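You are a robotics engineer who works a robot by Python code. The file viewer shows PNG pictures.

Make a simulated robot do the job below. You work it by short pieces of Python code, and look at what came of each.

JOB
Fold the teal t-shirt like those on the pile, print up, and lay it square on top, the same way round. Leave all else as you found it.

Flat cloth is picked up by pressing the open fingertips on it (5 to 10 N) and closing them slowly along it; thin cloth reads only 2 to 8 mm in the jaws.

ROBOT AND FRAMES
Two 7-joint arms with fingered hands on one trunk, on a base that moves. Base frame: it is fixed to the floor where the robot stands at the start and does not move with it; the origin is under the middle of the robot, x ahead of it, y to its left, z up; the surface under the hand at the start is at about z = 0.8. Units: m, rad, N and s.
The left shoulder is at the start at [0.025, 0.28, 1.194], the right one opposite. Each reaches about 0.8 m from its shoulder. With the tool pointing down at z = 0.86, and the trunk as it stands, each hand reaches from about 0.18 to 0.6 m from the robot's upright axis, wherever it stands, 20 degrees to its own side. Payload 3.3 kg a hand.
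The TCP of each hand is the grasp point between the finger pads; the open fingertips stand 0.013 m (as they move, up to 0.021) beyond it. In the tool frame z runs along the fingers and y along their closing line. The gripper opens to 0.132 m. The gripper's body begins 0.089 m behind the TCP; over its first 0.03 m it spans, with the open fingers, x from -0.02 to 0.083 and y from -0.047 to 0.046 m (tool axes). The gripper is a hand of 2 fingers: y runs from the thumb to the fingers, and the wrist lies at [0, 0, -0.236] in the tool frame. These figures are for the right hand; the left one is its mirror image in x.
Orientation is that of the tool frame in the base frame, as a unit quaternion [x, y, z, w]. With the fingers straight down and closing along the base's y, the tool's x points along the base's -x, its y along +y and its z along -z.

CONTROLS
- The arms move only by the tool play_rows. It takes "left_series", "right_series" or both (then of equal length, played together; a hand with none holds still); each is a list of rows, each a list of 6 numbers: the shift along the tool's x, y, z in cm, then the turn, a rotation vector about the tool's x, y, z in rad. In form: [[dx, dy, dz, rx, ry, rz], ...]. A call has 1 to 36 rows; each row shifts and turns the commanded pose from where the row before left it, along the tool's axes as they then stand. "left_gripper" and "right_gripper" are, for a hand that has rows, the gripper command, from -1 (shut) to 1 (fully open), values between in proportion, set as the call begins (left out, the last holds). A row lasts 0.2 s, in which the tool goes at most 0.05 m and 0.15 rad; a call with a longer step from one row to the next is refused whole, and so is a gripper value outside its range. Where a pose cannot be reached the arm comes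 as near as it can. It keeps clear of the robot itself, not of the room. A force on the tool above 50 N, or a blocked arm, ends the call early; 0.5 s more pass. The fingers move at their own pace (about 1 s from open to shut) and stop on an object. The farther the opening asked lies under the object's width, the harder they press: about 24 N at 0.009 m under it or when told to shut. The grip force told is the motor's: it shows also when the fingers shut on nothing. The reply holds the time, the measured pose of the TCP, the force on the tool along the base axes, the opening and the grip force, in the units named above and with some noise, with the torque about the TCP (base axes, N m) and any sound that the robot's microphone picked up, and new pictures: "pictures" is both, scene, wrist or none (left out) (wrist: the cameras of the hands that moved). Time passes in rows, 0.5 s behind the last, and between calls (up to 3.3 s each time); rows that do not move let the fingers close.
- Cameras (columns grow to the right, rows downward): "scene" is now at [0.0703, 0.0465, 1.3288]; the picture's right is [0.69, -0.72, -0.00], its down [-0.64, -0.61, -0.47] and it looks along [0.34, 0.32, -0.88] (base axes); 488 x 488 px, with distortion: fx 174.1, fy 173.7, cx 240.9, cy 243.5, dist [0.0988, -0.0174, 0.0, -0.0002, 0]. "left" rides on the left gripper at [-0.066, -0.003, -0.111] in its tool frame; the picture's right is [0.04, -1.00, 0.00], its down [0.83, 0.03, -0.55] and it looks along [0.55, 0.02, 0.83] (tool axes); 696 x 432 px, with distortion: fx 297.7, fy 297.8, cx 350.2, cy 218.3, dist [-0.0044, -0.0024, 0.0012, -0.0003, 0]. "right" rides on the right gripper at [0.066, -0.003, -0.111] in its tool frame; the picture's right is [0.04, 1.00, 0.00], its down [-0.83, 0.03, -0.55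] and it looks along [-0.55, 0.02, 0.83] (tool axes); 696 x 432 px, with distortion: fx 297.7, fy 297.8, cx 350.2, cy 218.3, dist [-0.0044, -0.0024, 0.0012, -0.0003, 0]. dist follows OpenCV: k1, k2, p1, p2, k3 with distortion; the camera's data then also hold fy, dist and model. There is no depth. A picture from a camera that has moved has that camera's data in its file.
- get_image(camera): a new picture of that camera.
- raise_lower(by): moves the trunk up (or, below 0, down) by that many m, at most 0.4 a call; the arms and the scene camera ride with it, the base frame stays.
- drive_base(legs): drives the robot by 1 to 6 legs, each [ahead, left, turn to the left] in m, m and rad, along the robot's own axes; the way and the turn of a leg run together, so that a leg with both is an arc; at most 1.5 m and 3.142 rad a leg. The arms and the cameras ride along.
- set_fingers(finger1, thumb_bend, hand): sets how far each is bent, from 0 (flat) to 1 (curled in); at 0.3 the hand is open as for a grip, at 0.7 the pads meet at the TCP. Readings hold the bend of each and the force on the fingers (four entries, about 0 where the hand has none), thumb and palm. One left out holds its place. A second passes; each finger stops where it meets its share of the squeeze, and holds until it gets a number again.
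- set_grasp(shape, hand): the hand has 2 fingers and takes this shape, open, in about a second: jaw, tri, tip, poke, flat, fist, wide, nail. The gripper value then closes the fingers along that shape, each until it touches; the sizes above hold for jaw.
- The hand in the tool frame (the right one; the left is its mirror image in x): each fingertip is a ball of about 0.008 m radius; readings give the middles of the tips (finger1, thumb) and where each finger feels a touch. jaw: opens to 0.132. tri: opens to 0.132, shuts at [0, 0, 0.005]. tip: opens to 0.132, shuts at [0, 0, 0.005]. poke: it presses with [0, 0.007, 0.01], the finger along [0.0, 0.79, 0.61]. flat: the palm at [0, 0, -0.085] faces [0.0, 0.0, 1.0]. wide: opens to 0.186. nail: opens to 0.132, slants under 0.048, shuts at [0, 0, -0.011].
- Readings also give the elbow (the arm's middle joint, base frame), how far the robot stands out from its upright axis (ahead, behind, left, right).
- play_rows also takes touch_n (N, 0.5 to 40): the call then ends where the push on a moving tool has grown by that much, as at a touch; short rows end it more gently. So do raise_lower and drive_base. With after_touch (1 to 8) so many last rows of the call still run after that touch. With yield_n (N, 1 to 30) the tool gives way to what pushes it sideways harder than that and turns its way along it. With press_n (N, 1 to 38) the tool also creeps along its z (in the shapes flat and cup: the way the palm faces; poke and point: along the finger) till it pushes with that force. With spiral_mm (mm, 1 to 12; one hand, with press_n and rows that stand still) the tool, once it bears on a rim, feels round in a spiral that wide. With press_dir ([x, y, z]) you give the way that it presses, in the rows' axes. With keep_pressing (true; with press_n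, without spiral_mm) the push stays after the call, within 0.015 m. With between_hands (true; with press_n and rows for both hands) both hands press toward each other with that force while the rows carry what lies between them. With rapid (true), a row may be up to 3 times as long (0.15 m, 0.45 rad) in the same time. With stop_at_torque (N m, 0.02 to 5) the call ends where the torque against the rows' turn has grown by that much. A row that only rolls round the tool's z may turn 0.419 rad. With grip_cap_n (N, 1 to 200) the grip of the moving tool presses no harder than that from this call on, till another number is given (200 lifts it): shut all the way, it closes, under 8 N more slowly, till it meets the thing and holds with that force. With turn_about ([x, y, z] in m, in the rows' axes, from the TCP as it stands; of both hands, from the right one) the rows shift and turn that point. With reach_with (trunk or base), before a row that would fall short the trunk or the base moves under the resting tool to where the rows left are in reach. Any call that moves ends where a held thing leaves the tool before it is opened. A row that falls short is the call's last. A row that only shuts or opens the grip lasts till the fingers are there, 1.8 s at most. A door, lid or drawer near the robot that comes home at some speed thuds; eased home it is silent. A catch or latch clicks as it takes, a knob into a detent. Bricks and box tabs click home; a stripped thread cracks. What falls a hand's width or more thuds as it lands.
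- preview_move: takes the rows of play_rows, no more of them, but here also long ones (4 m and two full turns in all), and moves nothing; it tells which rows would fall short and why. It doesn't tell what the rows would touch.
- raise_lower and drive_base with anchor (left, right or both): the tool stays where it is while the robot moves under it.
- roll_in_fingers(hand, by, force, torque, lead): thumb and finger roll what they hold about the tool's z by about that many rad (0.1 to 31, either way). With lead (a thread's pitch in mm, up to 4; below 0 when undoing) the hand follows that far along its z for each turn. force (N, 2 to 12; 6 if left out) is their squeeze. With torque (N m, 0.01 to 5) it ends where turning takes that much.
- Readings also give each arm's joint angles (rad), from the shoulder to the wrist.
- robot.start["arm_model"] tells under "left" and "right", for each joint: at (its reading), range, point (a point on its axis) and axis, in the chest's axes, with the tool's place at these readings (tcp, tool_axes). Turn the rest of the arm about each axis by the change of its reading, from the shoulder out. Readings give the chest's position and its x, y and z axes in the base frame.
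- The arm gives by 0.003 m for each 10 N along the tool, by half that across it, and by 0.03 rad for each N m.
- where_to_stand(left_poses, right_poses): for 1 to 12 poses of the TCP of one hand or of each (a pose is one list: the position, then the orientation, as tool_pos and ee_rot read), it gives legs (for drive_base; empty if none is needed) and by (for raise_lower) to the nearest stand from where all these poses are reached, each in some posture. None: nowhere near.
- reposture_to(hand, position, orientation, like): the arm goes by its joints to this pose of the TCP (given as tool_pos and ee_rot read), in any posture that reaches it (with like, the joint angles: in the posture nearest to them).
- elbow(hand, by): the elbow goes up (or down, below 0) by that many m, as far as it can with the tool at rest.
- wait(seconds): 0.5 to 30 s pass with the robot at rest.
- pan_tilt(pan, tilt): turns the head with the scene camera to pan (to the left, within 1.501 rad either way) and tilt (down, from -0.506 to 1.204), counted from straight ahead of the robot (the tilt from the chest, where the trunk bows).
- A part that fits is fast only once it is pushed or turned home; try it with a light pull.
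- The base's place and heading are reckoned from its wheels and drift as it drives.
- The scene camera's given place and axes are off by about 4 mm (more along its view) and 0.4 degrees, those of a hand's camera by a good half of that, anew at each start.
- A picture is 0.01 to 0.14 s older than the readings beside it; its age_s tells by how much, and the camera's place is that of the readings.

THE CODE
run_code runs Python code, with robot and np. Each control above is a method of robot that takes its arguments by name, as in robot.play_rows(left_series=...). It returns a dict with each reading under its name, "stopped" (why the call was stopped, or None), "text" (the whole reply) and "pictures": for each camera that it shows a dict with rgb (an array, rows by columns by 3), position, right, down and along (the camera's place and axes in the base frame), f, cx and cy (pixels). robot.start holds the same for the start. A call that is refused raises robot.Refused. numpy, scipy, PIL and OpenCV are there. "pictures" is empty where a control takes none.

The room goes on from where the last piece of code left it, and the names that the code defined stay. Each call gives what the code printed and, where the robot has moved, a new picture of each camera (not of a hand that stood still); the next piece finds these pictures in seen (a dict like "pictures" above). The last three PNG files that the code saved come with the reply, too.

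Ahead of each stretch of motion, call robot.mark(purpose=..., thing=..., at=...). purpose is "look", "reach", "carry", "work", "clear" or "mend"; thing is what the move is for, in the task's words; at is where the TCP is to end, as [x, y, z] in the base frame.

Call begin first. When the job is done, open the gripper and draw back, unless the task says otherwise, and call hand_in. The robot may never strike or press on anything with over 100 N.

Request:
begin()

```text
The code runs in /workdir/runs/start0.
time_s: 0.0
left_tool_pos: [0.3883, 0.4015, 0.9991]
left_ee_rot: [0.0, 1.0, -0.001, -0.001]
left_contact_force: [-0.2, 0.6, -0.4]
left_ft_torque: [0.02, -0.02, 0.01]
left_gripper_width: 0.1319
left_grasp_force: 0.1
left_shape: jaw
left_bend: [0.3, 0.3]
left_finger forces: [0.0, 0.1, 0.0, 0.0, 0.1, 0.0]
left_fingertips: [[0.0001, 0.0745, 0.0048], [0.0, -0.0758, 0.0048]]
left_joint angles: [2.044, -0.314, 1.761, 1.719, 1.461, 0.41, -1.388]
left_elbow: [0.2845, 0.2167, 1.3108]
right_tool_pos: [0.2822, 0.0349, 0.9859]
right_ee_rot: [0.0, 1.0, 0.0, 0.0]
right_contact_force: [0.1, -0.3, -0.8]
right_ft_torque: [0.03, -0.02, 0.01]
right_gripper_width: 0.1319
right_grasp_force: 0.1
right_shape: jaw
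right_bend: [0.3, 0.3]
right_finger forces: [0.1, 0.0, 0.0, 0.0, 0.0, 0.0]
right_fingertips: [[-0.0002, 0.0739, 0.0055], [0.0001, -0.0736, 0.0053]]
right_joint angles: [1.997, -0.283, -1.567, 1.559, -1.463, 0.382, 1.864]
right_elbow: [0.2763, -0.1718, 1.3002]
trunk travel left (down, up): [-0.475, 0.286]
robot x, y, heading: [0.0019, -0.0012, 0.003]
stands out: [0.479, 0.28, 0.483, 0.343]
chest position: [0.0098, 0.0022, 1.1939]
chest axes: [[0.9996, 0.0, -0.0297], [0.0, 1.0, -0.0014], [0.0297, 0.0014, 0.9996]]
head pan, tilt: [0.759, 1.082]
at 0 s; pictures: scene, right, left
```

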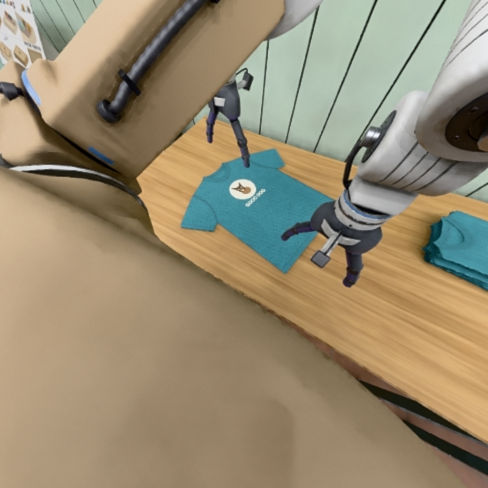

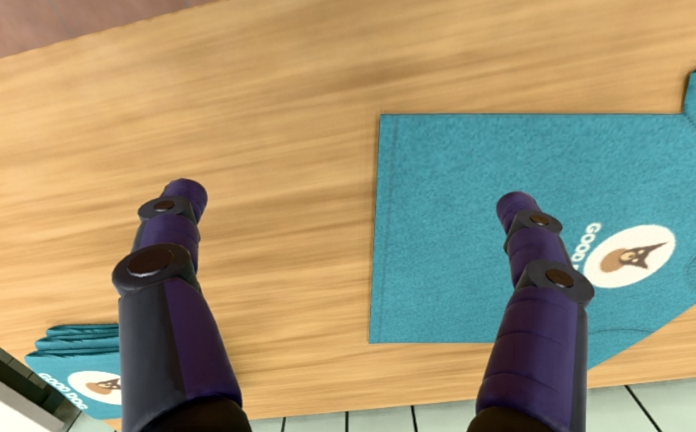

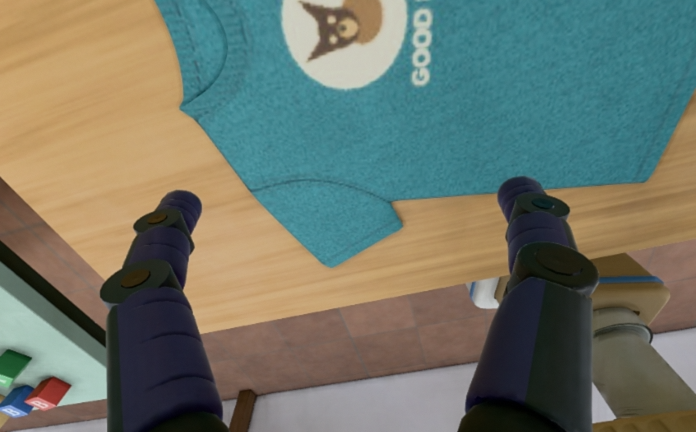

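```python
import numpy as np, cv2, os
from PIL import Image
print(robot.start.keys())
for k,p in robot.start['pictures'].items():
    print(k,{a:(b if a!='rgb' else b.shape) for a,b in p.items()})
print(robot.start['arm_model'])
print(os.getcwd(), os.listdir('.'))
```

```text
dict_keys(['stopped', 'text', 'time_s', 'left_tool_pos', 'left_ee_rot', 'left_contact_force', 'left_ft_torque', 'left_gripper_width', 'left_grasp_force', 'left_shape', 'left_bend', 'left_finger forces', 'left_fingertips', 'left_joint angles', 'left_elbow', 'right_tool_pos', 'right_ee_rot', 'right_contact_force', 'right_ft_torque', 'right_gripper_width', 'right_grasp_force', 'right_shape', 'right_bend', 'right_finger forces', 'right_fingertips', 'right_joint angles', 'right_elbow', 'trunk travel left (down, up)', 'robot x, y, heading', 'stands out', 'chest position', 'chest axes', 'head pan, tilt', 'pictures', 'arm_model'])
scene {'position': array([0.0703, 0.0465, 1.3288]), 'right': array([ 0.6888, -0.725 , -0.0016]), 'down': array([-0.642 , -0.6089, -0.4659]), 'along': array([ 0.3367,  0.3219, -0.8849]), 'f': 174.1, 'cx': 240.9, 'cy': 243.5, 'fy': 173.7, 'dist': array([ 0.0988, -0.0174,  0.    , -0.0002,  0.    ]), 'model': 'radial', 'age_s': 0.079, 'rgb': (488, 488, 3)}
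right {'position': array([0.2172, 0.0338, 1.099 ]), 'right': array([-4.060e-02,  9.992e-01, -7.000e-04]), 'down': array([0.8334, 0.0343, 0.5516]), 'along': array([ 0.5512,  0.0218, -0.8341]), 'f': 297.7, 'cx': 350.2, 'cy': 218.3, 'fy': 297.8, 'dist': array([-0.0044, -0.0024,  0.0012, -0.0003,  0.    ]), 'model': 'radial', 'age_s': 0.073, 'rgb': (432, 696, 3)}
left {'position': array([0.4514, 0.3979, 1.1118]), 'right': array([-3.950e-02, -9.993e-01, -6.000e-04]), 'down': array([-0.8325,  0.0326,  0.553 ]), 'along': array([-0.5525,  0.0223, -0.8332]), 'f': 297.7, 'cx': 350.2, 'cy': 218.3, 'fy': 297.8, 'dist': array([-0.0044, -0.0024,  0.0012, -0.0003,  0.    ]), 'model': 'radial', 'age_s': 0.089, 'rgb': (432, 696, 3)}
{'left': {'at': [2.04448, -0.31416, 1.76104, 1.71932, 1.46136, 0.41068, -1.38736], 'range': [[-1.15192, 2.96706], [-0.40143, 2.56563], [-2.56563, 2.56563], [0.03491, 2.51327], [-1.46608, 1.46608], [-2.00713, 2.00713], [-3.00197, 3.00197]], 'point': [[0.0154, 0.2125, 0.0012], [0.0154, 0.2785, 0.0013], [0.0892, 0.2515, 0.0394], [0.2715, 0.2148, 0.1276], [0.3417, 0.402, 0.1216], [0.3715, 0.397, 0.0577], [0.3733, 0.397, 0.0027]], 'axis': [[0.0, -1.0, -0.0014], [-0.4596, -0.0013, 0.8881], [-0.8447, 0.3096, -0.4366], [-0.3994, 0.1786, 0.8992], [-0.8881, 0.168, -0.4278], [0.1825, 0.9832, 0.0073], [-0.0322, -0.0014, 0.9995]], 'slides': [False, False, False, False, False, False, False], 'tcp': [0.3791, 0.3973, -0.1786], 'tool_axes': [[-0.9995, 0.0003, -0.0322], [0.0002, 1.0, 0.0014], [0.0322, 0.0014, -0.9995]]}, 'right': {'at': [1.99701, -0.28257, -1.56731, 1.55858, -1.46206, 0.38153, 1.86314], 'range': [[-1.15192, 2.96706], [-0.40143, 2.56563], [-2.56563, 2.56563], [0.03491, 2.51327], [-1.46608, 1.46608], [-2.00713, 2.00713], [-3.00197, 3.00197]], 'point': [[0.0154,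 -0.2158, 0.0006], [0.0154, -0.2819, 0.0005], [0.0917, -0.2576, 0.0355], [0.2624, -0.1737, 0.114], [0.2388, 0.0247, 0.1043], [0.2662, 0.0325, 0.0394], [0.268, 0.0326, -0.0155]], 'axis': [[0.0, -1.0, -0.0014], [0.4169, 0.0013, -0.909], [0.8729, 0.2783, 0.4007], [-0.416, -0.0047, 0.9094], [0.8759, 0.2666, 0.4021], [-0.288, 0.9576, -0.0075], [0.0331, 0.0022, -0.9994]], 'slides': [False, False, False, False, False, False, False], 'tcp': [0.2741, 0.033, -0.1968], 'tool_axes': [[-0.9995, 0.0001, -0.0331], [0.0001, 1.0, 0.0022], [0.0331, 0.0022, -0.9994]]}}
/workdir/runs/start0 ['now.json', '.link', '.new', '.mark', '.shown', 'printed.txt', 'pics']
at 0 s; pictures: none, as the robot has not moved
```

```python
def proj(p, P):
    P=np.asarray(P,float); d=P-p['position']
    x=d@p['right']; y=d@p['down']; z=d@p['along']
    z=np.where(z<1e-3,np.nan,z)
    x=x/z;y=y/z; k1,k2,p1,p2,k3=p['dist']; r2=x*x+y*y
    r2=np.where(r2>4.5,np.nan,r2)
    rad=1+k1*r2+k2*r2**2+k3*r2**3
    xd=x*rad+2*p1*x*y+p2*(r2+2*x*x); yd=y*rad+p1*(r2+2*y*y)+2*p2*x*y
    return np.stack([p['f']*xd+p['cx'],p['fy']*yd+p['cy']],-1)
def ray(p,u,v):
    K=np.array([[p['f'],0,p['cx']],[0,p['fy'],p['cy']],[0,0,1]])
    x,y=cv2.undistortPointsIter(np.array([[[u,v]]],float),K,np.array(p['dist'],float),None,None,(3,100,1e-9))[0,0]
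    d=x*p['right']+y*p['down']+p['along']; return d/np.linalg.norm(d)
def hit(p,u,v,z=0.8):
    d=ray(p,u,v); return p['position']+d*(z-p['position'][2])/d[2]
def tri(obs):
    A=np.zeros((3,3));b=np.zeros(3)
    for p,u,v in obs:
        d=ray(p,u,v);M=np.eye(3)-np.outer(d,d);A+=M;b+=M@p['position']
    X=np.linalg.solve(A,b)
    return X,[np.round(proj(p,X)-[u,v],1) for p,u,v in obs]
def top(p,z=0.8,xr=(0.0,0.9),yr=(-0.7,0.8),res=0.0015,grid=0.1,name=None):
    xs=np.arange(xr[1],xr[0],-res); ys=np.arange(yr[1],yr[0],-res)
    X,Y=np.meshgrid(xs,ys,indexing='ij'); P=np.stack([X,Y,np.full_like(X,z)],-1)
    uv=np.nan_to_num(proj(p,P),nan=-10).astype(np.float32)
    im=cv2.remap(p['rgb'],uv[...,0],uv[...,1],cv2.INTER_CUBIC)
    if grid:
        ov=im.copy()
        for x in np.arange(np.ceil(xr[0]/grid)*grid,xr[1],grid):
            r=int(round((xr[1]-x)/res)); cv2.line(ov,(0,r),(im.shape[1],r),(255,255,255),1); cv2.putText(im,'%.2f'%x,(2,r-2),0,0.4,(255,0,0),1);cv2.putText(ov,'%.2f'%x,(2,r-2),0,0.4,(255,0,0),1)
        for y in np.arange(np.ceil(yr[0]/grid)*grid,yr[1],grid):
            c=int(round((yr[1]-y)/res)); cv2.line(ov,(c,0),(c,im.shape[0]),(255,255,255),1); cv2.putText(im,'%.2f'%y,(c+2,12),0,0.4,(255,0,0),1);cv2.putText(ov,'%.2f'%y,(c+2,12),0,0.4,(255,0,0),1)
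        im=cv2.addWeighted(im,0.7,ov,0.3,0)
    if name: Image.fromarray(im).save(name)
    return im
S0=robot.start['pictures']
for k in S0: top(S0[k],name=f'top_{k}.png')
```

```text
at 0 s; pictures: top_scene.png, top_right.png, top_left.png
```

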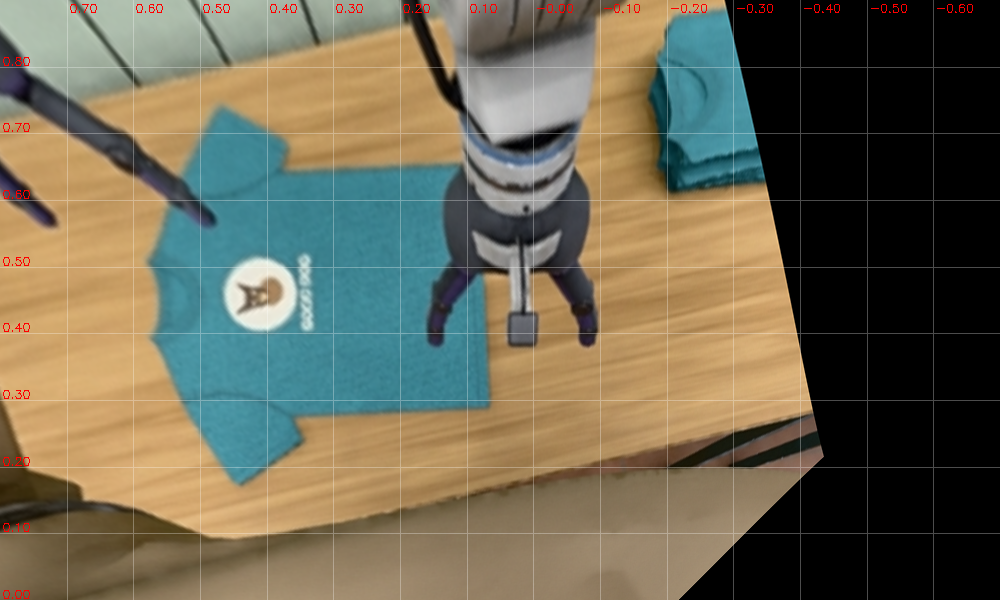

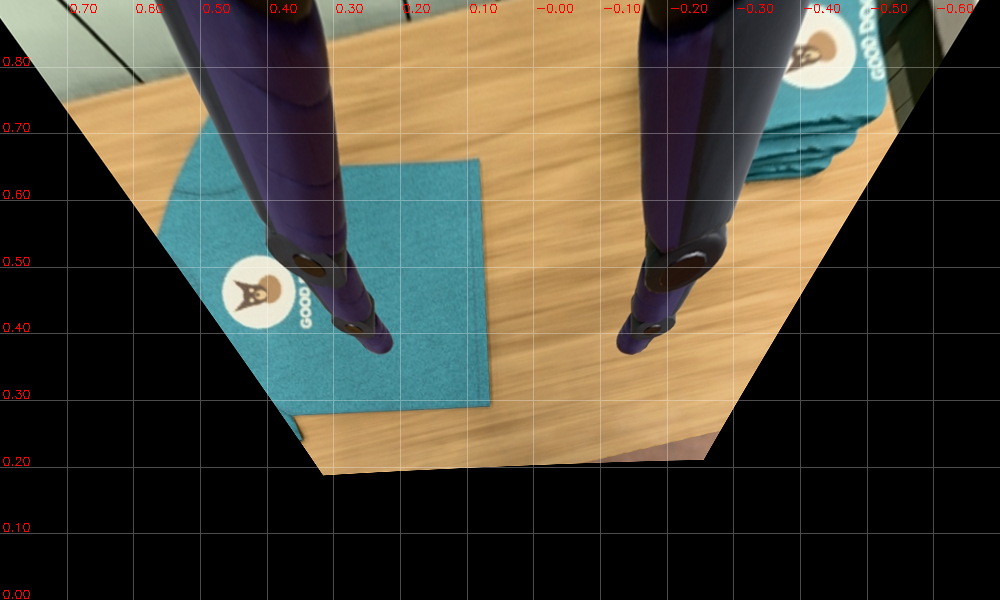

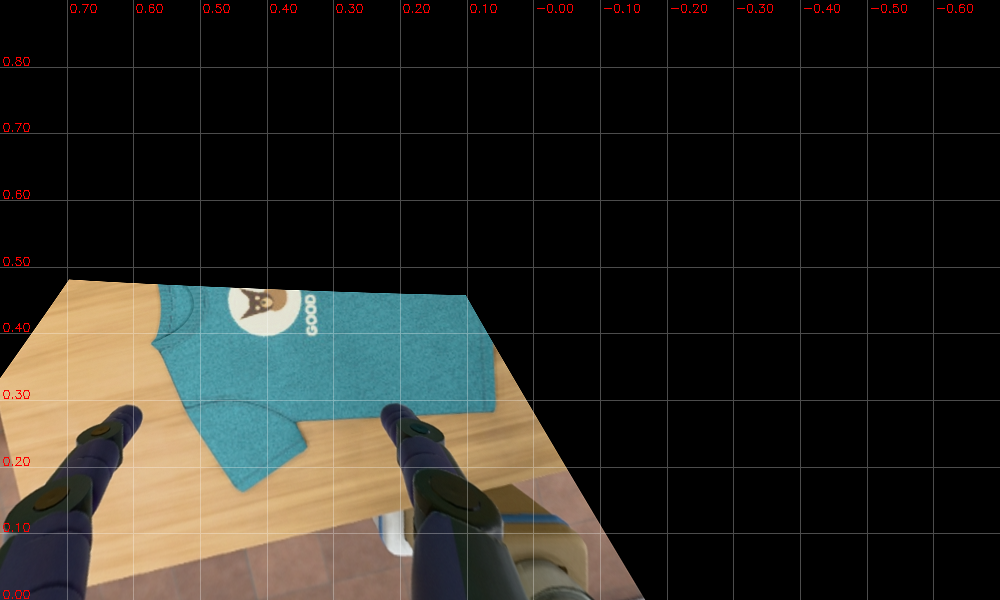

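```python
robot.mark(purpose="look",thing="pile of folded t-shirts",at=[0.2822,0.0349,0.9859])
r=robot.pan_tilt(pan=-0.45,tilt=0.75)
P1=r['pictures']['scene']
print({a:b for a,b in P1.items() if a!='rgb'})
Image.fromarray(P1['rgb']).resize((1220,1220),Image.BICUBIC).save('a.png')
top(P1,xr=(0.1,1.1),yr=(-0.9,0.6),name='b.png')
```

```text
{'position': array([ 0.0988, -0.0348,  1.3538]), 'right': array([-0.4364, -0.8997,  0.0029]), 'down': array([-0.6157,  0.2963, -0.7301]), 'along': array([ 0.6561, -0.3204, -0.6833]), 'f': 174.1, 'cx': 240.9, 'cy': 243.5, 'fy': 173.7, 'dist': array([ 0.0988, -0.0174,  0.    , -0.0002,  0.    ]), 'model': 'radial', 'age_s': 0.081}
at 2 s; pictures: scene, a.png, b.png
```

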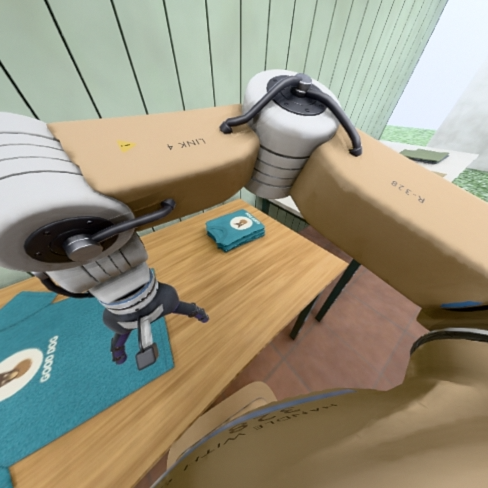

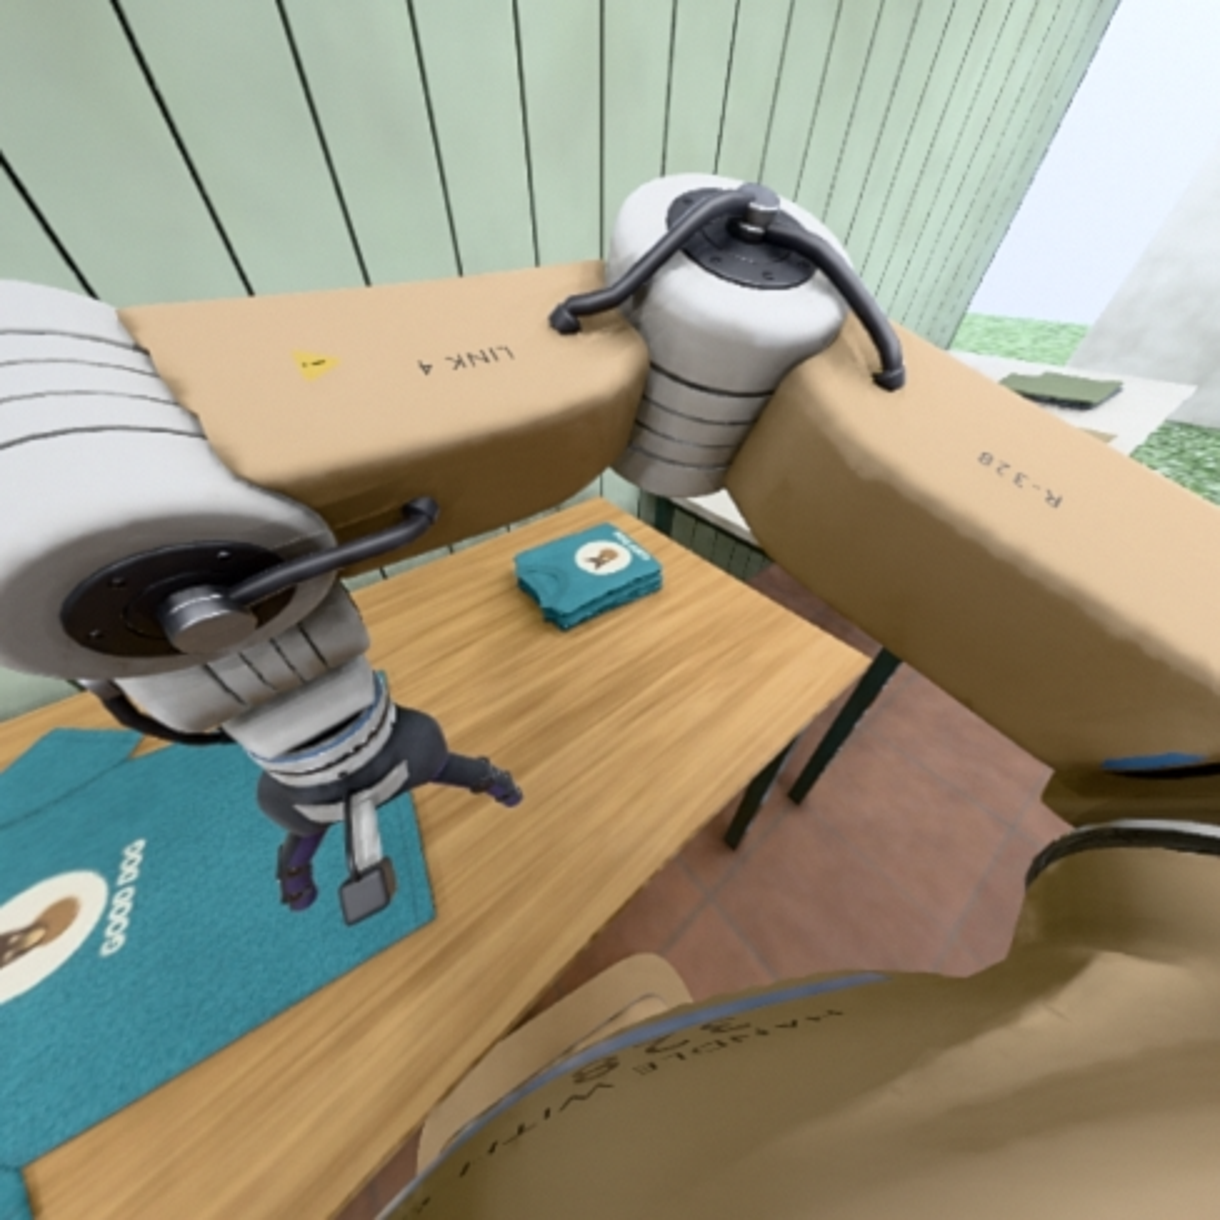

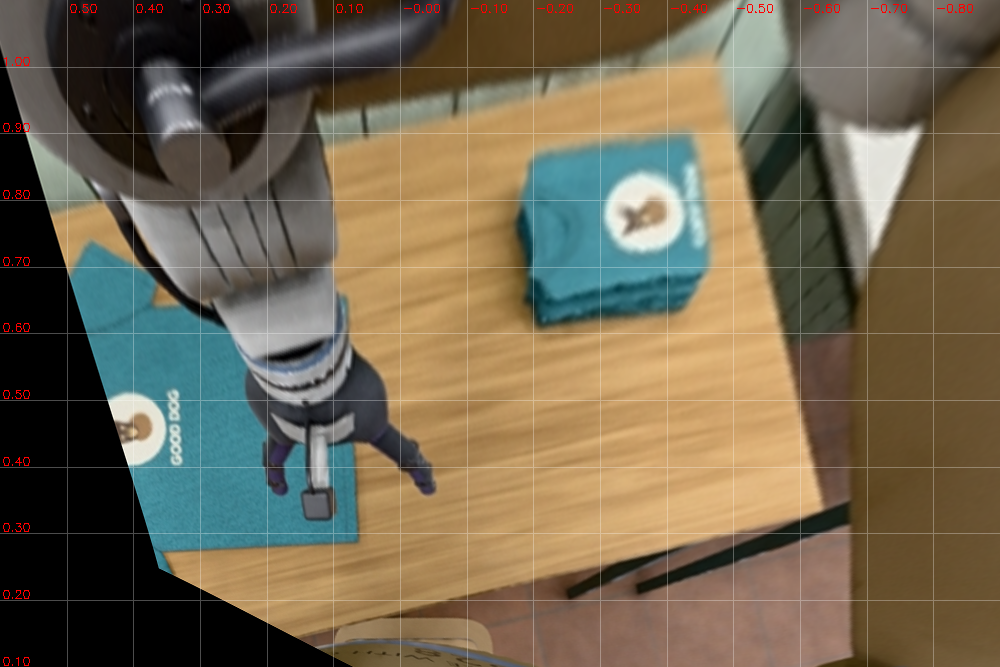

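```python
def crop(p,x0,y0,x1,y1,s,name=None):
    im=Image.fromarray(p['rgb'][y0:y1,x0:x1]).resize(((x1-x0)*s,(y1-y0)*s),Image.BICUBIC)
    if name: im.save(name)
    return im
def avg_image(cam,n=6):
    ps=[robot.get_image(camera=cam)['pictures'][cam] for _ in range(n)]
    p=dict(ps[-1]); p['rgb']=np.mean([q['rgb'].astype(float) for q in ps],0).round().astype(np.uint8); return p
P1=avg_image('scene'); R0=avg_image('right'); L0=avg_image('left')
crop(P1,195,195,285,265,12,'a.png')
crop(R0,0,300,160,432,7,'b.png')
crop(L0,440,220,696,432,4,'c.png')
q=[0,1,0,0]
for x in (0.45,0.5,0.56,0.6,0.65,0.7):
    r=robot.where_to_stand(left_poses=[[x,0.54,0.81]+q],right_poses=[[x,0.08,0.81]+q]); print(x,r['text'])
```

```text
0.45 legs: [[0.075, 0.075, 0.0]]
by: -0.1
0.5 legs: [[0.075, 0.075, 0.0], [0.0, 0.0, 0.262]]
by: -0.1
0.56 legs: [[0.0, 0.3, 0.0]]
by: -0.1
0.6 legs: None
by: None
0.65 legs: None
by: None
0.7 legs: None
by: None
at 2 s; pictures: scene, a.png, b.png, c.png
```

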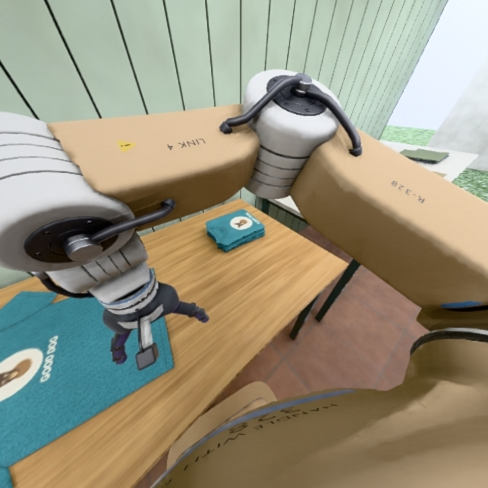

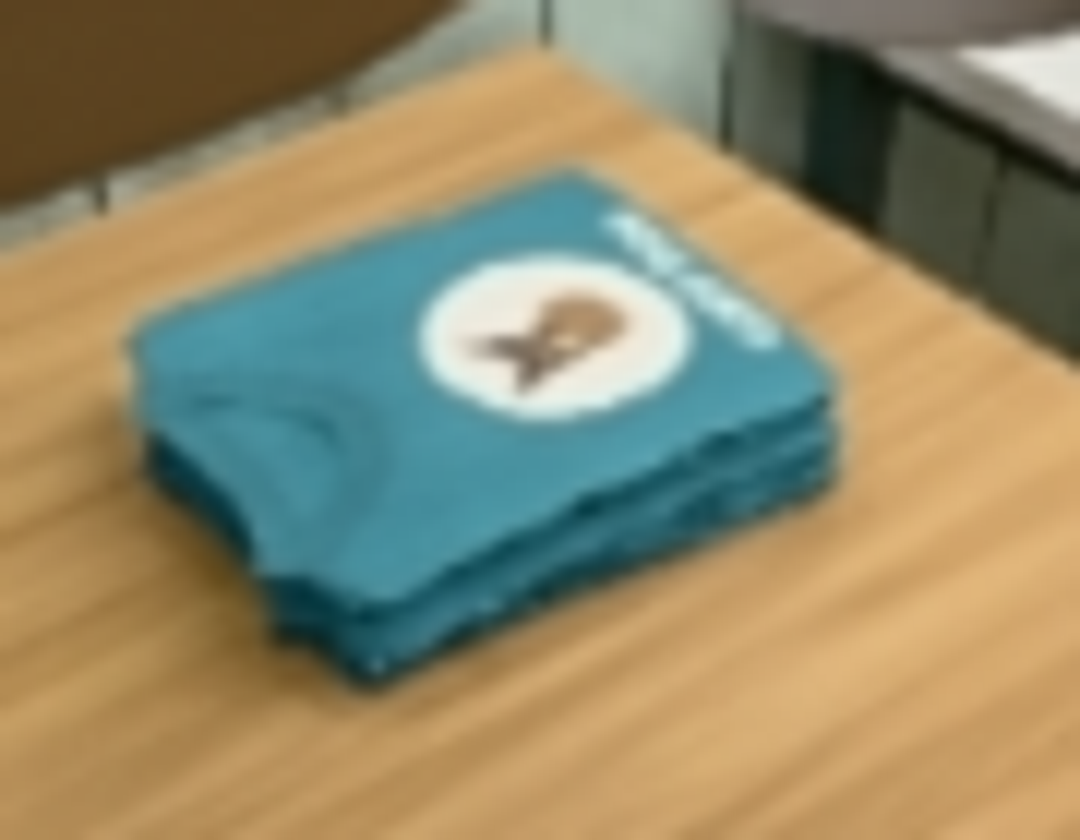

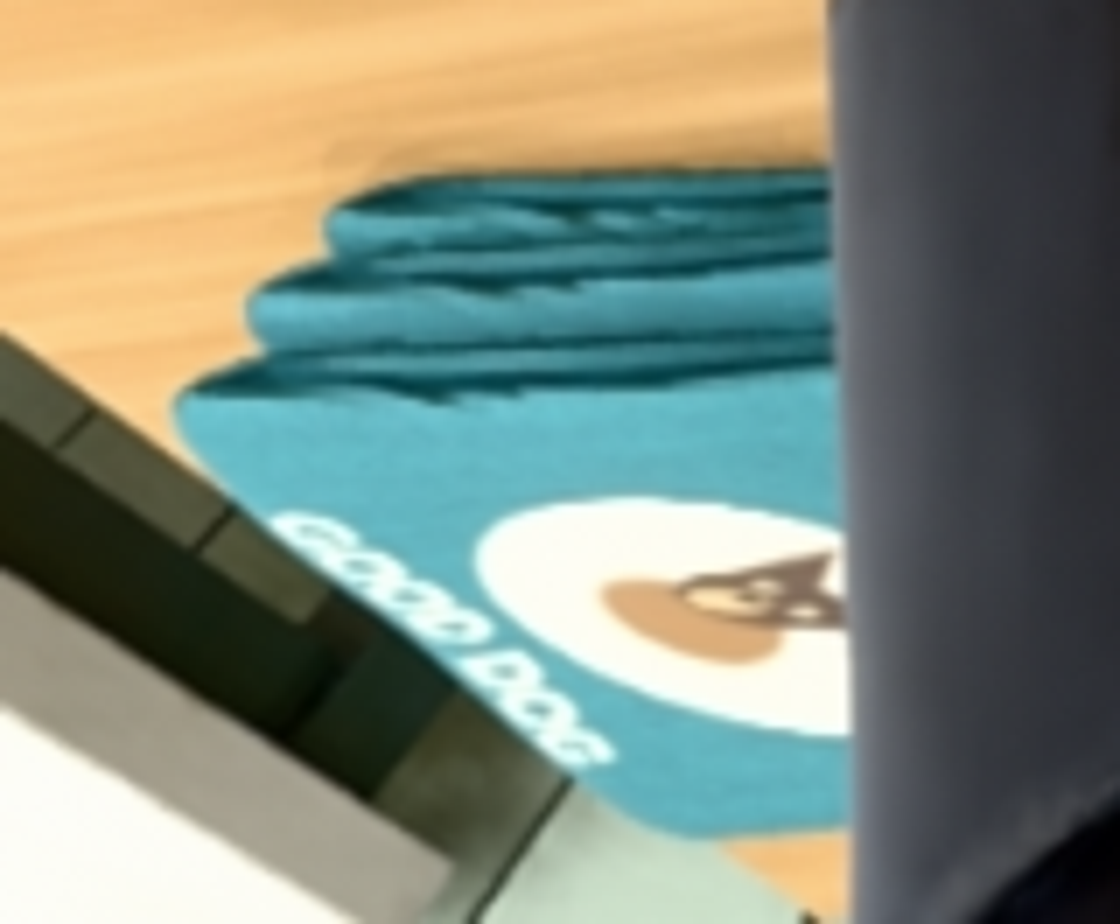

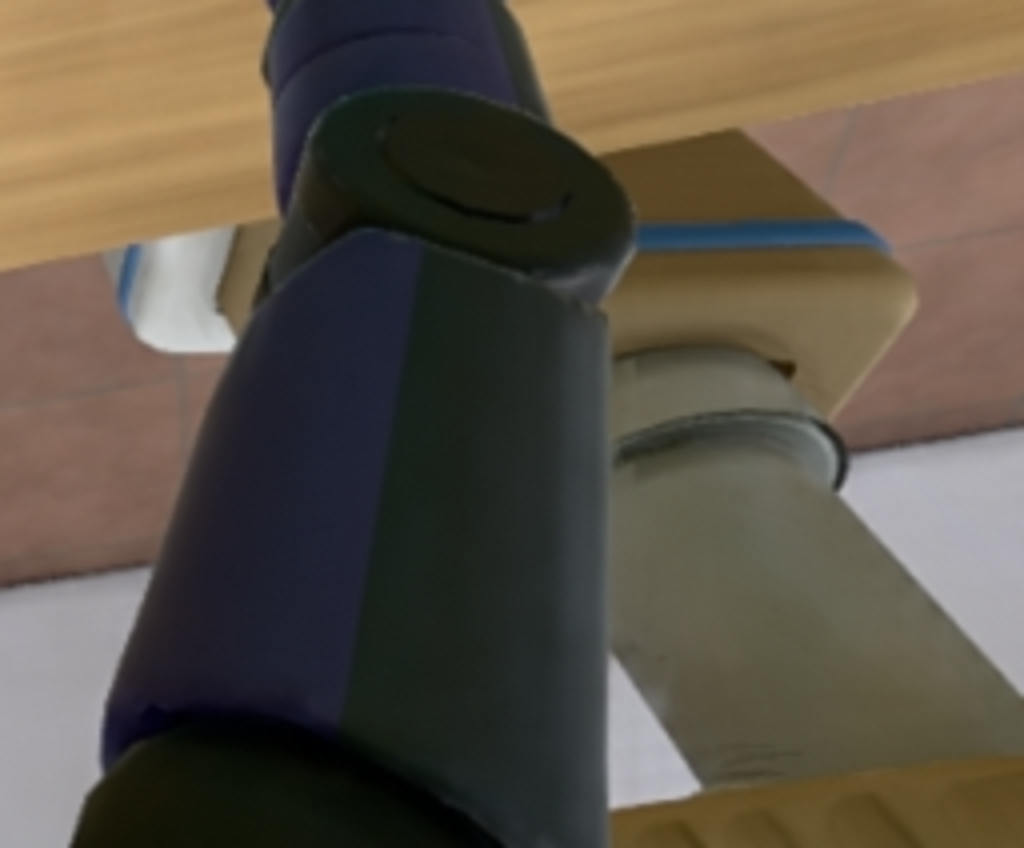

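```python
SC0=S0['scene']
top(R0,z=0.803,xr=(0.15,0.8),yr=(0.0,0.65),res=0.0007,grid=0.05,name='a.png')
top(L0,z=0.803,xr=(0.15,0.8),yr=(0.0,0.65),res=0.0007,grid=0.05,name='b.png')
top(SC0,z=0.803,xr=(0.15,0.8),yr=(0.0,0.65),res=0.0007,grid=0.05,name='c.png')
print('hem near',tri([(R0,380,114),(L0,646,181.5),(SC0,285,272)]))
print('armpit near',tri([(R0,682,115),(L0,393,201),(SC0,217,223)]))
# pile: text ends, circle centre
print('G start',tri([(R0,280/7,300+520/7),(P1,195+770/12-.5,195+338/12-.5)]))
print('G end',tri([(R0,600/7,300+760/7),(P1,195+615/12-.5,195+218/12-.5)]))
print('corner nearF',tri([(R0,180/7,300+402/7),(P1,195+835/12-.5,195+385/12-.5)]))
print('corner farF',tri([(R0,680/7,300+835/7),(P1,195+575/12-.5,195+170/12-.5)]))
```

```text
hem near (array([0.28838632, 0.06678788, 0.80949015]), [array([2.4, 0. ]), array([ 1.1, -0.6]), array([0.3, 0.6])])
armpit near (array([0.27283268, 0.35470231, 0.80829643]), [array([ 2.8, -3.6]), array([-0.4, -0.5]), array([ 0.8, -0.4])])
G start (array([ 0.66213811, -0.40224706,  0.86458797]), [array([-0.1, -0.2]), array([-0.1, -0.1])])
G end (array([ 0.77197408, -0.38865701,  0.86024627]), [array([-0.7, -0.9]), array([-0.3, -0.2])])
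corner nearF (array([ 0.63528566, -0.41653963,  0.85527935]), [array([-0.1, -0.3]), array([-0.1, -0.1])])
corner farF (array([ 0.81898487, -0.39242212,  0.85663978]), [array([-0.8, -1.1]), array([-0.4, -0.2])])
at 2 s; pictures: a.png, b.png, c.png
```

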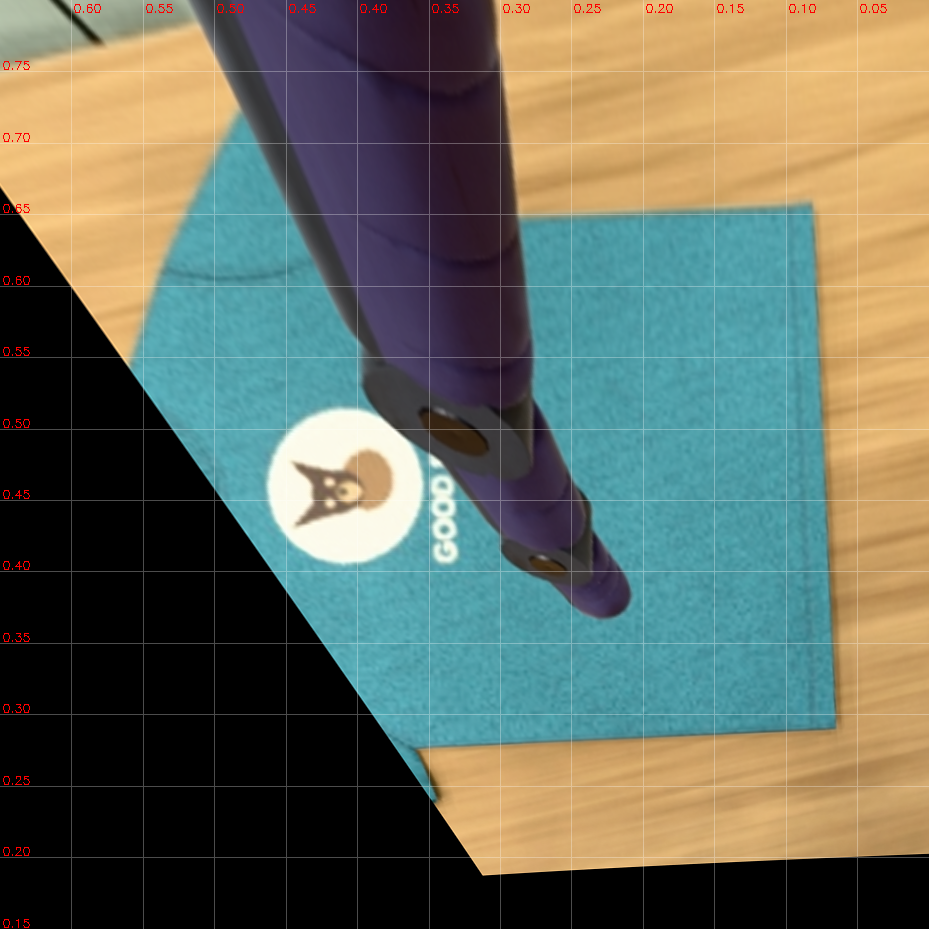

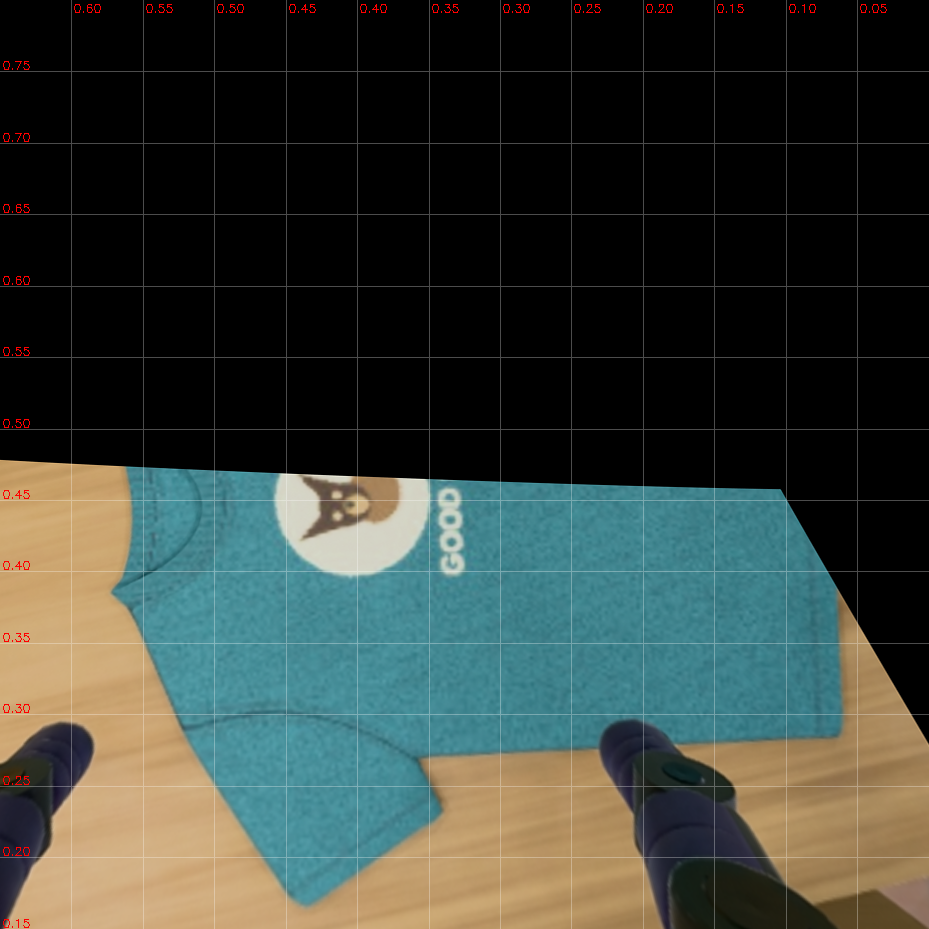

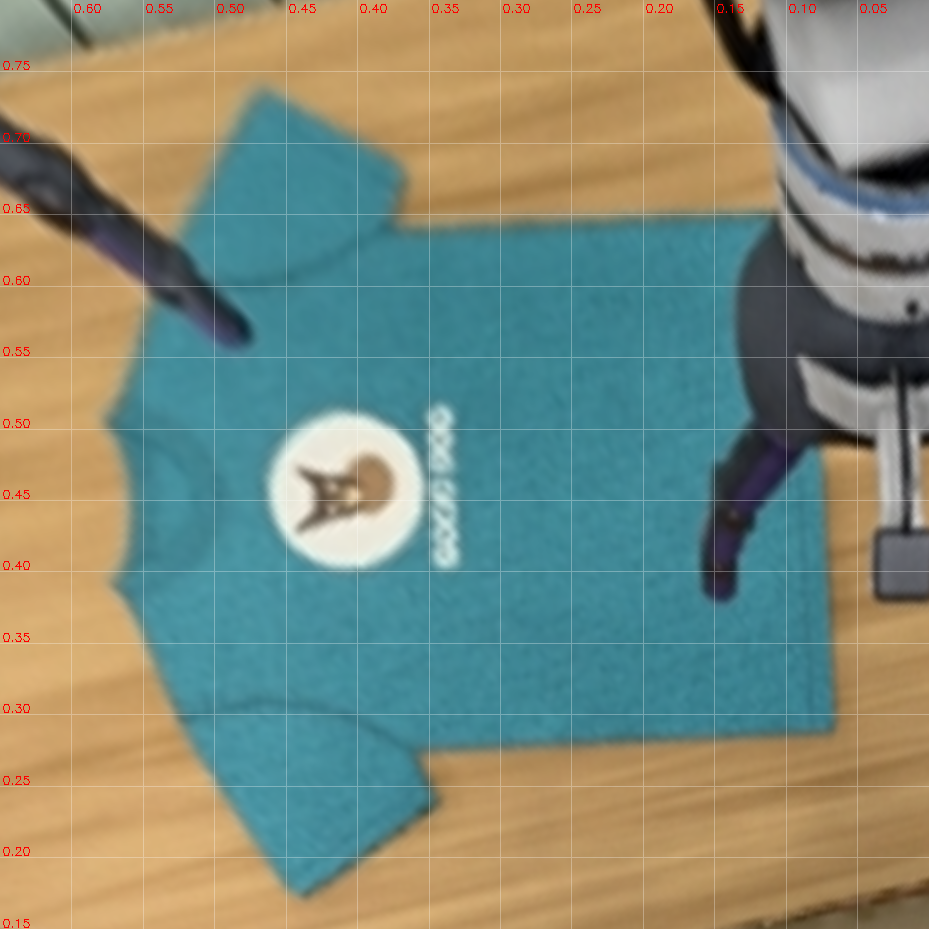

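```python
a=top(P1,z=0.861,xr=(0.55,0.9),yr=(-0.48,-0.1),res=0.0006,grid=0.05)
b=top(R0,z=0.861,xr=(0.55,0.9),yr=(-0.48,-0.1),res=0.0006,grid=0.05)
c=top(SC0,z=0.861,xr=(0.55,0.9),yr=(-0.48,-0.1),res=0.0006,grid=0.05)
Image.fromarray(np.vstack([np.hstack([a,b]),np.hstack([c,c*0])])).save('a.png')
from scipy.spatial.transform import Rotation as Rot
def Rdown(yaw=0,tilt=0,tiltdir=0):
    # fingers down, closing line along base y turned by yaw; then fingers tilted toward heading tiltdir
    R0_=Rot.from_quat([0,1,0,0]); ax=np.array([np.sin(tiltdir),-np.cos(tiltdir),0])
    return Rot.from_rotvec(ax*tilt)*Rot.from_euler('z',yaw)*R0_
print(Rdown(0,0.5,0).as_matrix().round(2))
def pose(p,R): return list(map(float,p))+list(map(float,R.as_quat()))
d=np.radians
for x,y in ((0.62,-0.3),(0.68,-0.3),(0.74,-0.3),(0.8,-0.3),(0.85,-0.3)):
  for t in (0,30,60):
    r=robot.where_to_stand(right_poses=[pose([x,y,0.87],Rdown(0,d(t),d(12)))]); print(x,t,r['text'].replace('\n',' '))
```

```text
[[-0.88  0.    0.48]
 [ 0.    1.    0.  ]
 [-0.48  0.   -0.88]]
0.62 0 legs: [[0.075, 0.0, 0.0], [0.0, 0.0, 0.262]] by: -0.1
0.62 30 legs: [[0.0, 0.0, 0.262]] by: 0.0
0.62 60 legs: [] by: 0.0
0.68 0 legs: [[0.075, 0.0, 0.0], [0.0, 0.0, 0.524]] by: -0.1
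0.68 30 legs: [[0.0, 0.0, 0.524]] by: 0.0
0.68 60 legs: [] by: -0.2
0.74 0 legs: [[0.15, -0.225, 0.0], [0.0, 0.0, 0.524]] by: -0.1
0.74 30 legs: [[0.075, 0.0, 0.0], [0.0, 0.0, 0.262]] by: -0.1
0.74 60 legs: [[0.075, 0.0, 0.0]] by: -0.1
0.8 0 legs: [[0.15, -0.225, 0.0], [0.0, 0.0, 1.047]] by: -0.1
0.8 30 legs: [[0.075, 0.0, 0.0], [0.0, 0.0, 0.524]] by: -0.1
0.8 60 legs: [[0.075, 0.0, 0.0], [0.0, 0.0, 0.262]] by: -0.1
0.85 0 legs: [[0.15, -0.225, 0.0], [0.0, 0.0, 1.047]] by: -0.1
0.85 30 legs: [[0.15, -0.225, 0.0], [0.0, 0.0, 0.524]] by: -0.1
0.85 60 legs: [[0.075, 0.0, 0.0], [0.0, 0.0, 0.524]] by: -0.1
at 2 s; pictures: scene, a.png
```

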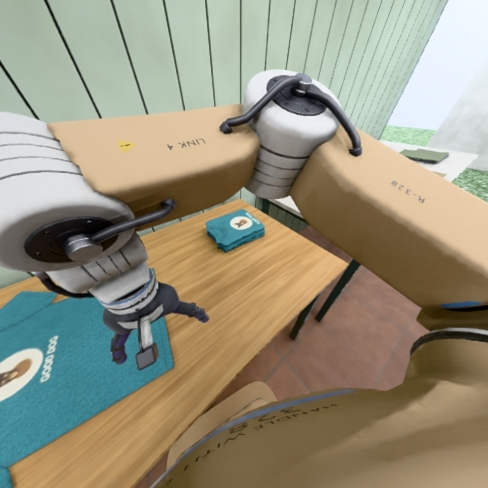

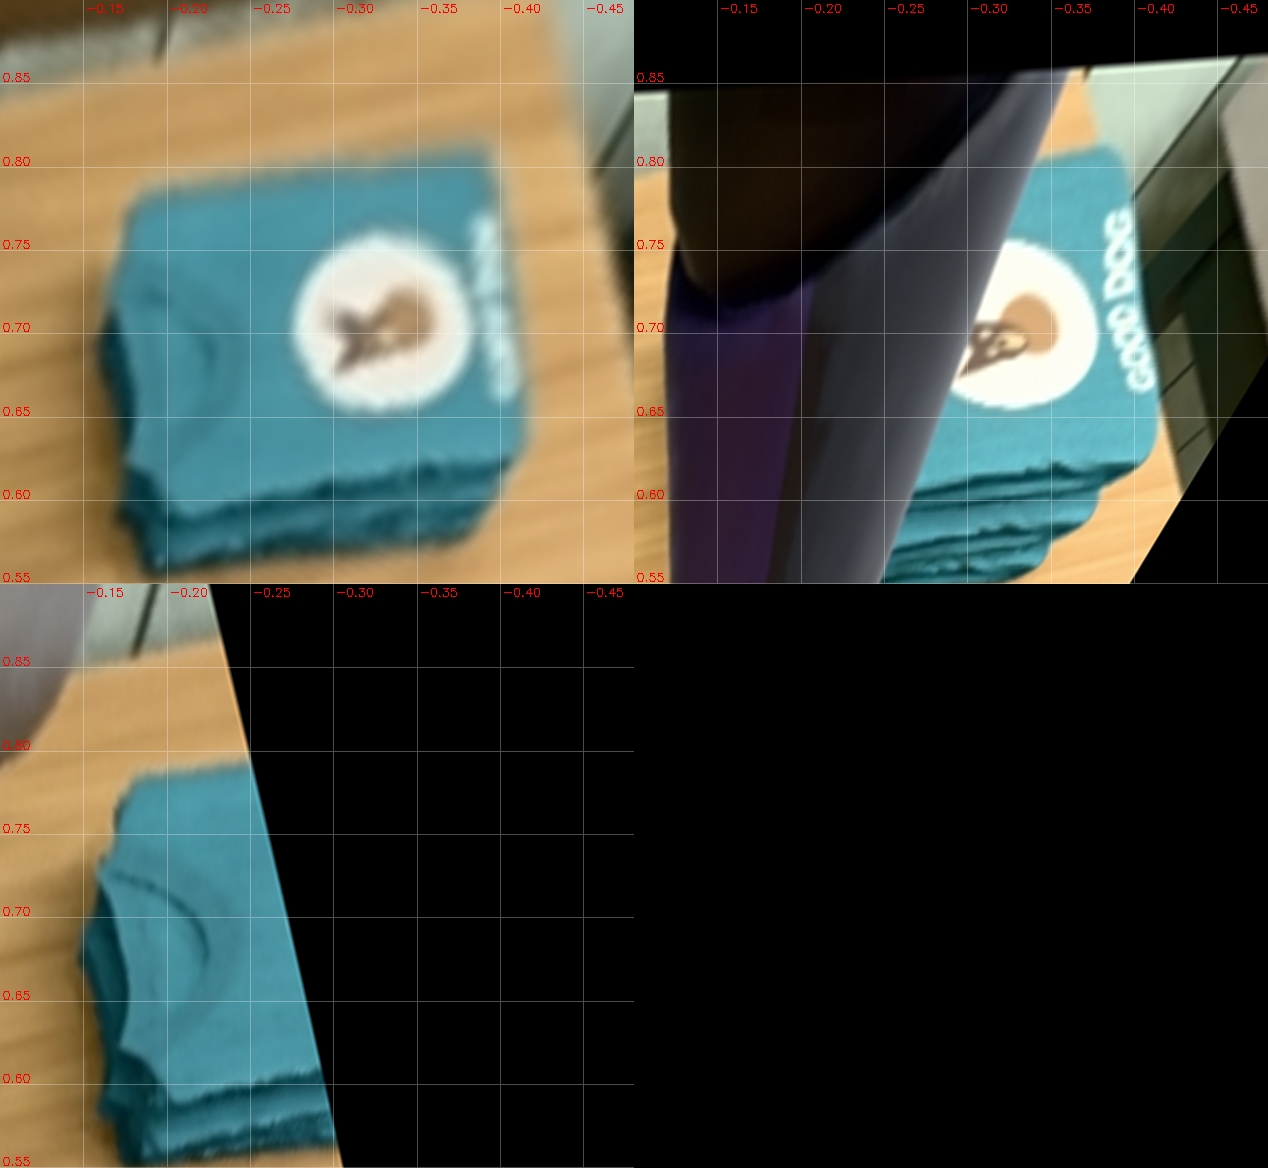

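```python
def hity(p,u,v,y=0.0):
    dd=ray(p,u,v); return p['position']+dd*(y-p['position'][1])/dd[1]
for nm,(u,v) in dict(col_top=(655,415),col_mid=(630,370),col_low=(612,325),chest=(650,412),box=(640,285)).items(): print(nm,hity(L0,u,v).round(3))
print('near edge',[hit(L0,*uv,0.805).round(3) for uv in ((200,334),(470,284),(690,240))],[hit(R0,*uv,0.805).round(3) for uv in ((5,56),(190,5))], hit(P1,348,263,0.805).round(3), hit(P1,241,199,0.805).round(3))
print('left edge',[hit(L0,*uv,0.805).round(3) for uv in ((2,180),(100,275))])
print('legs',hit(P1,293,338,0.0).round(3),hit(P1,318,320,0.0).round(3))
print('base',hit(P1,262,382,0.25).round(3),hit(P1,170,455,0.25).round(3))
AM=robot.start['arm_model']
def fk(side,q):
    m=AM[side]; R=np.eye(3); t=np.zeros(3); pts=[]
    for i in range(7):
        a=np.array(m['axis'][i]);a/=np.linalg.norm(a); p=np.array(m['point'][i])
        pts.append(R@p+t)
        Ri=Rot.from_rotvec(a*(q[i]-m['at'][i])).as_matrix(); ti=p-Ri@p
        t=R@ti+t; R=R@Ri
    return R@np.array(m['tcp'])+t, R@np.array(m['tool_axes']).T, pts
for s in('left','right'):
    p,R,pts=fk(s,AM[s]['at']); C=np.array(robot.start['chest axes']).T
    print(np.array(robot.start['chest position'])+C@p,(C@R).round(3))
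Image.fromarray(L0['rgb']).resize((1392,864),Image.BICUBIC).save('a.png')
```

```text
col_top [-0.009  0.     0.926]
col_mid [0.006 0.    0.872]
col_low [0.037 0.    0.816]
chest [-0.013  0.     0.921]
box [0.126 0.    0.816]
near edge [array([0.026, 0.666, 0.805]), array([0.126, 0.236, 0.805]), array([ 0.196, -0.04 ,  0.805])] [array([ 0.252, -0.269,  0.805]), array([ 0.21 , -0.096,  0.805])] [ 0.336 -0.629  0.805] [ 0.995 -0.472  0.805]
left edge [array([0.317, 0.804, 0.805]), array([0.165, 0.765, 0.805])]
legs [ 0.36  -0.574  0.   ] [ 0.381 -0.825 -0.   ]
base [ 0.223 -0.213  0.25 ] [0.2   0.216 0.25 ]
[0.38344394 0.39924996 1.00355595] [[-1.     0.     0.003]
 [ 0.     1.     0.   ]
 [-0.003 -0.    -1.   ]]
[0.2779454  0.03492448 0.98899175] [[-1.     0.     0.003]
 [ 0.     1.     0.001]
 [-0.003  0.001 -1.   ]]
at 2 s; pictures: a.png
```

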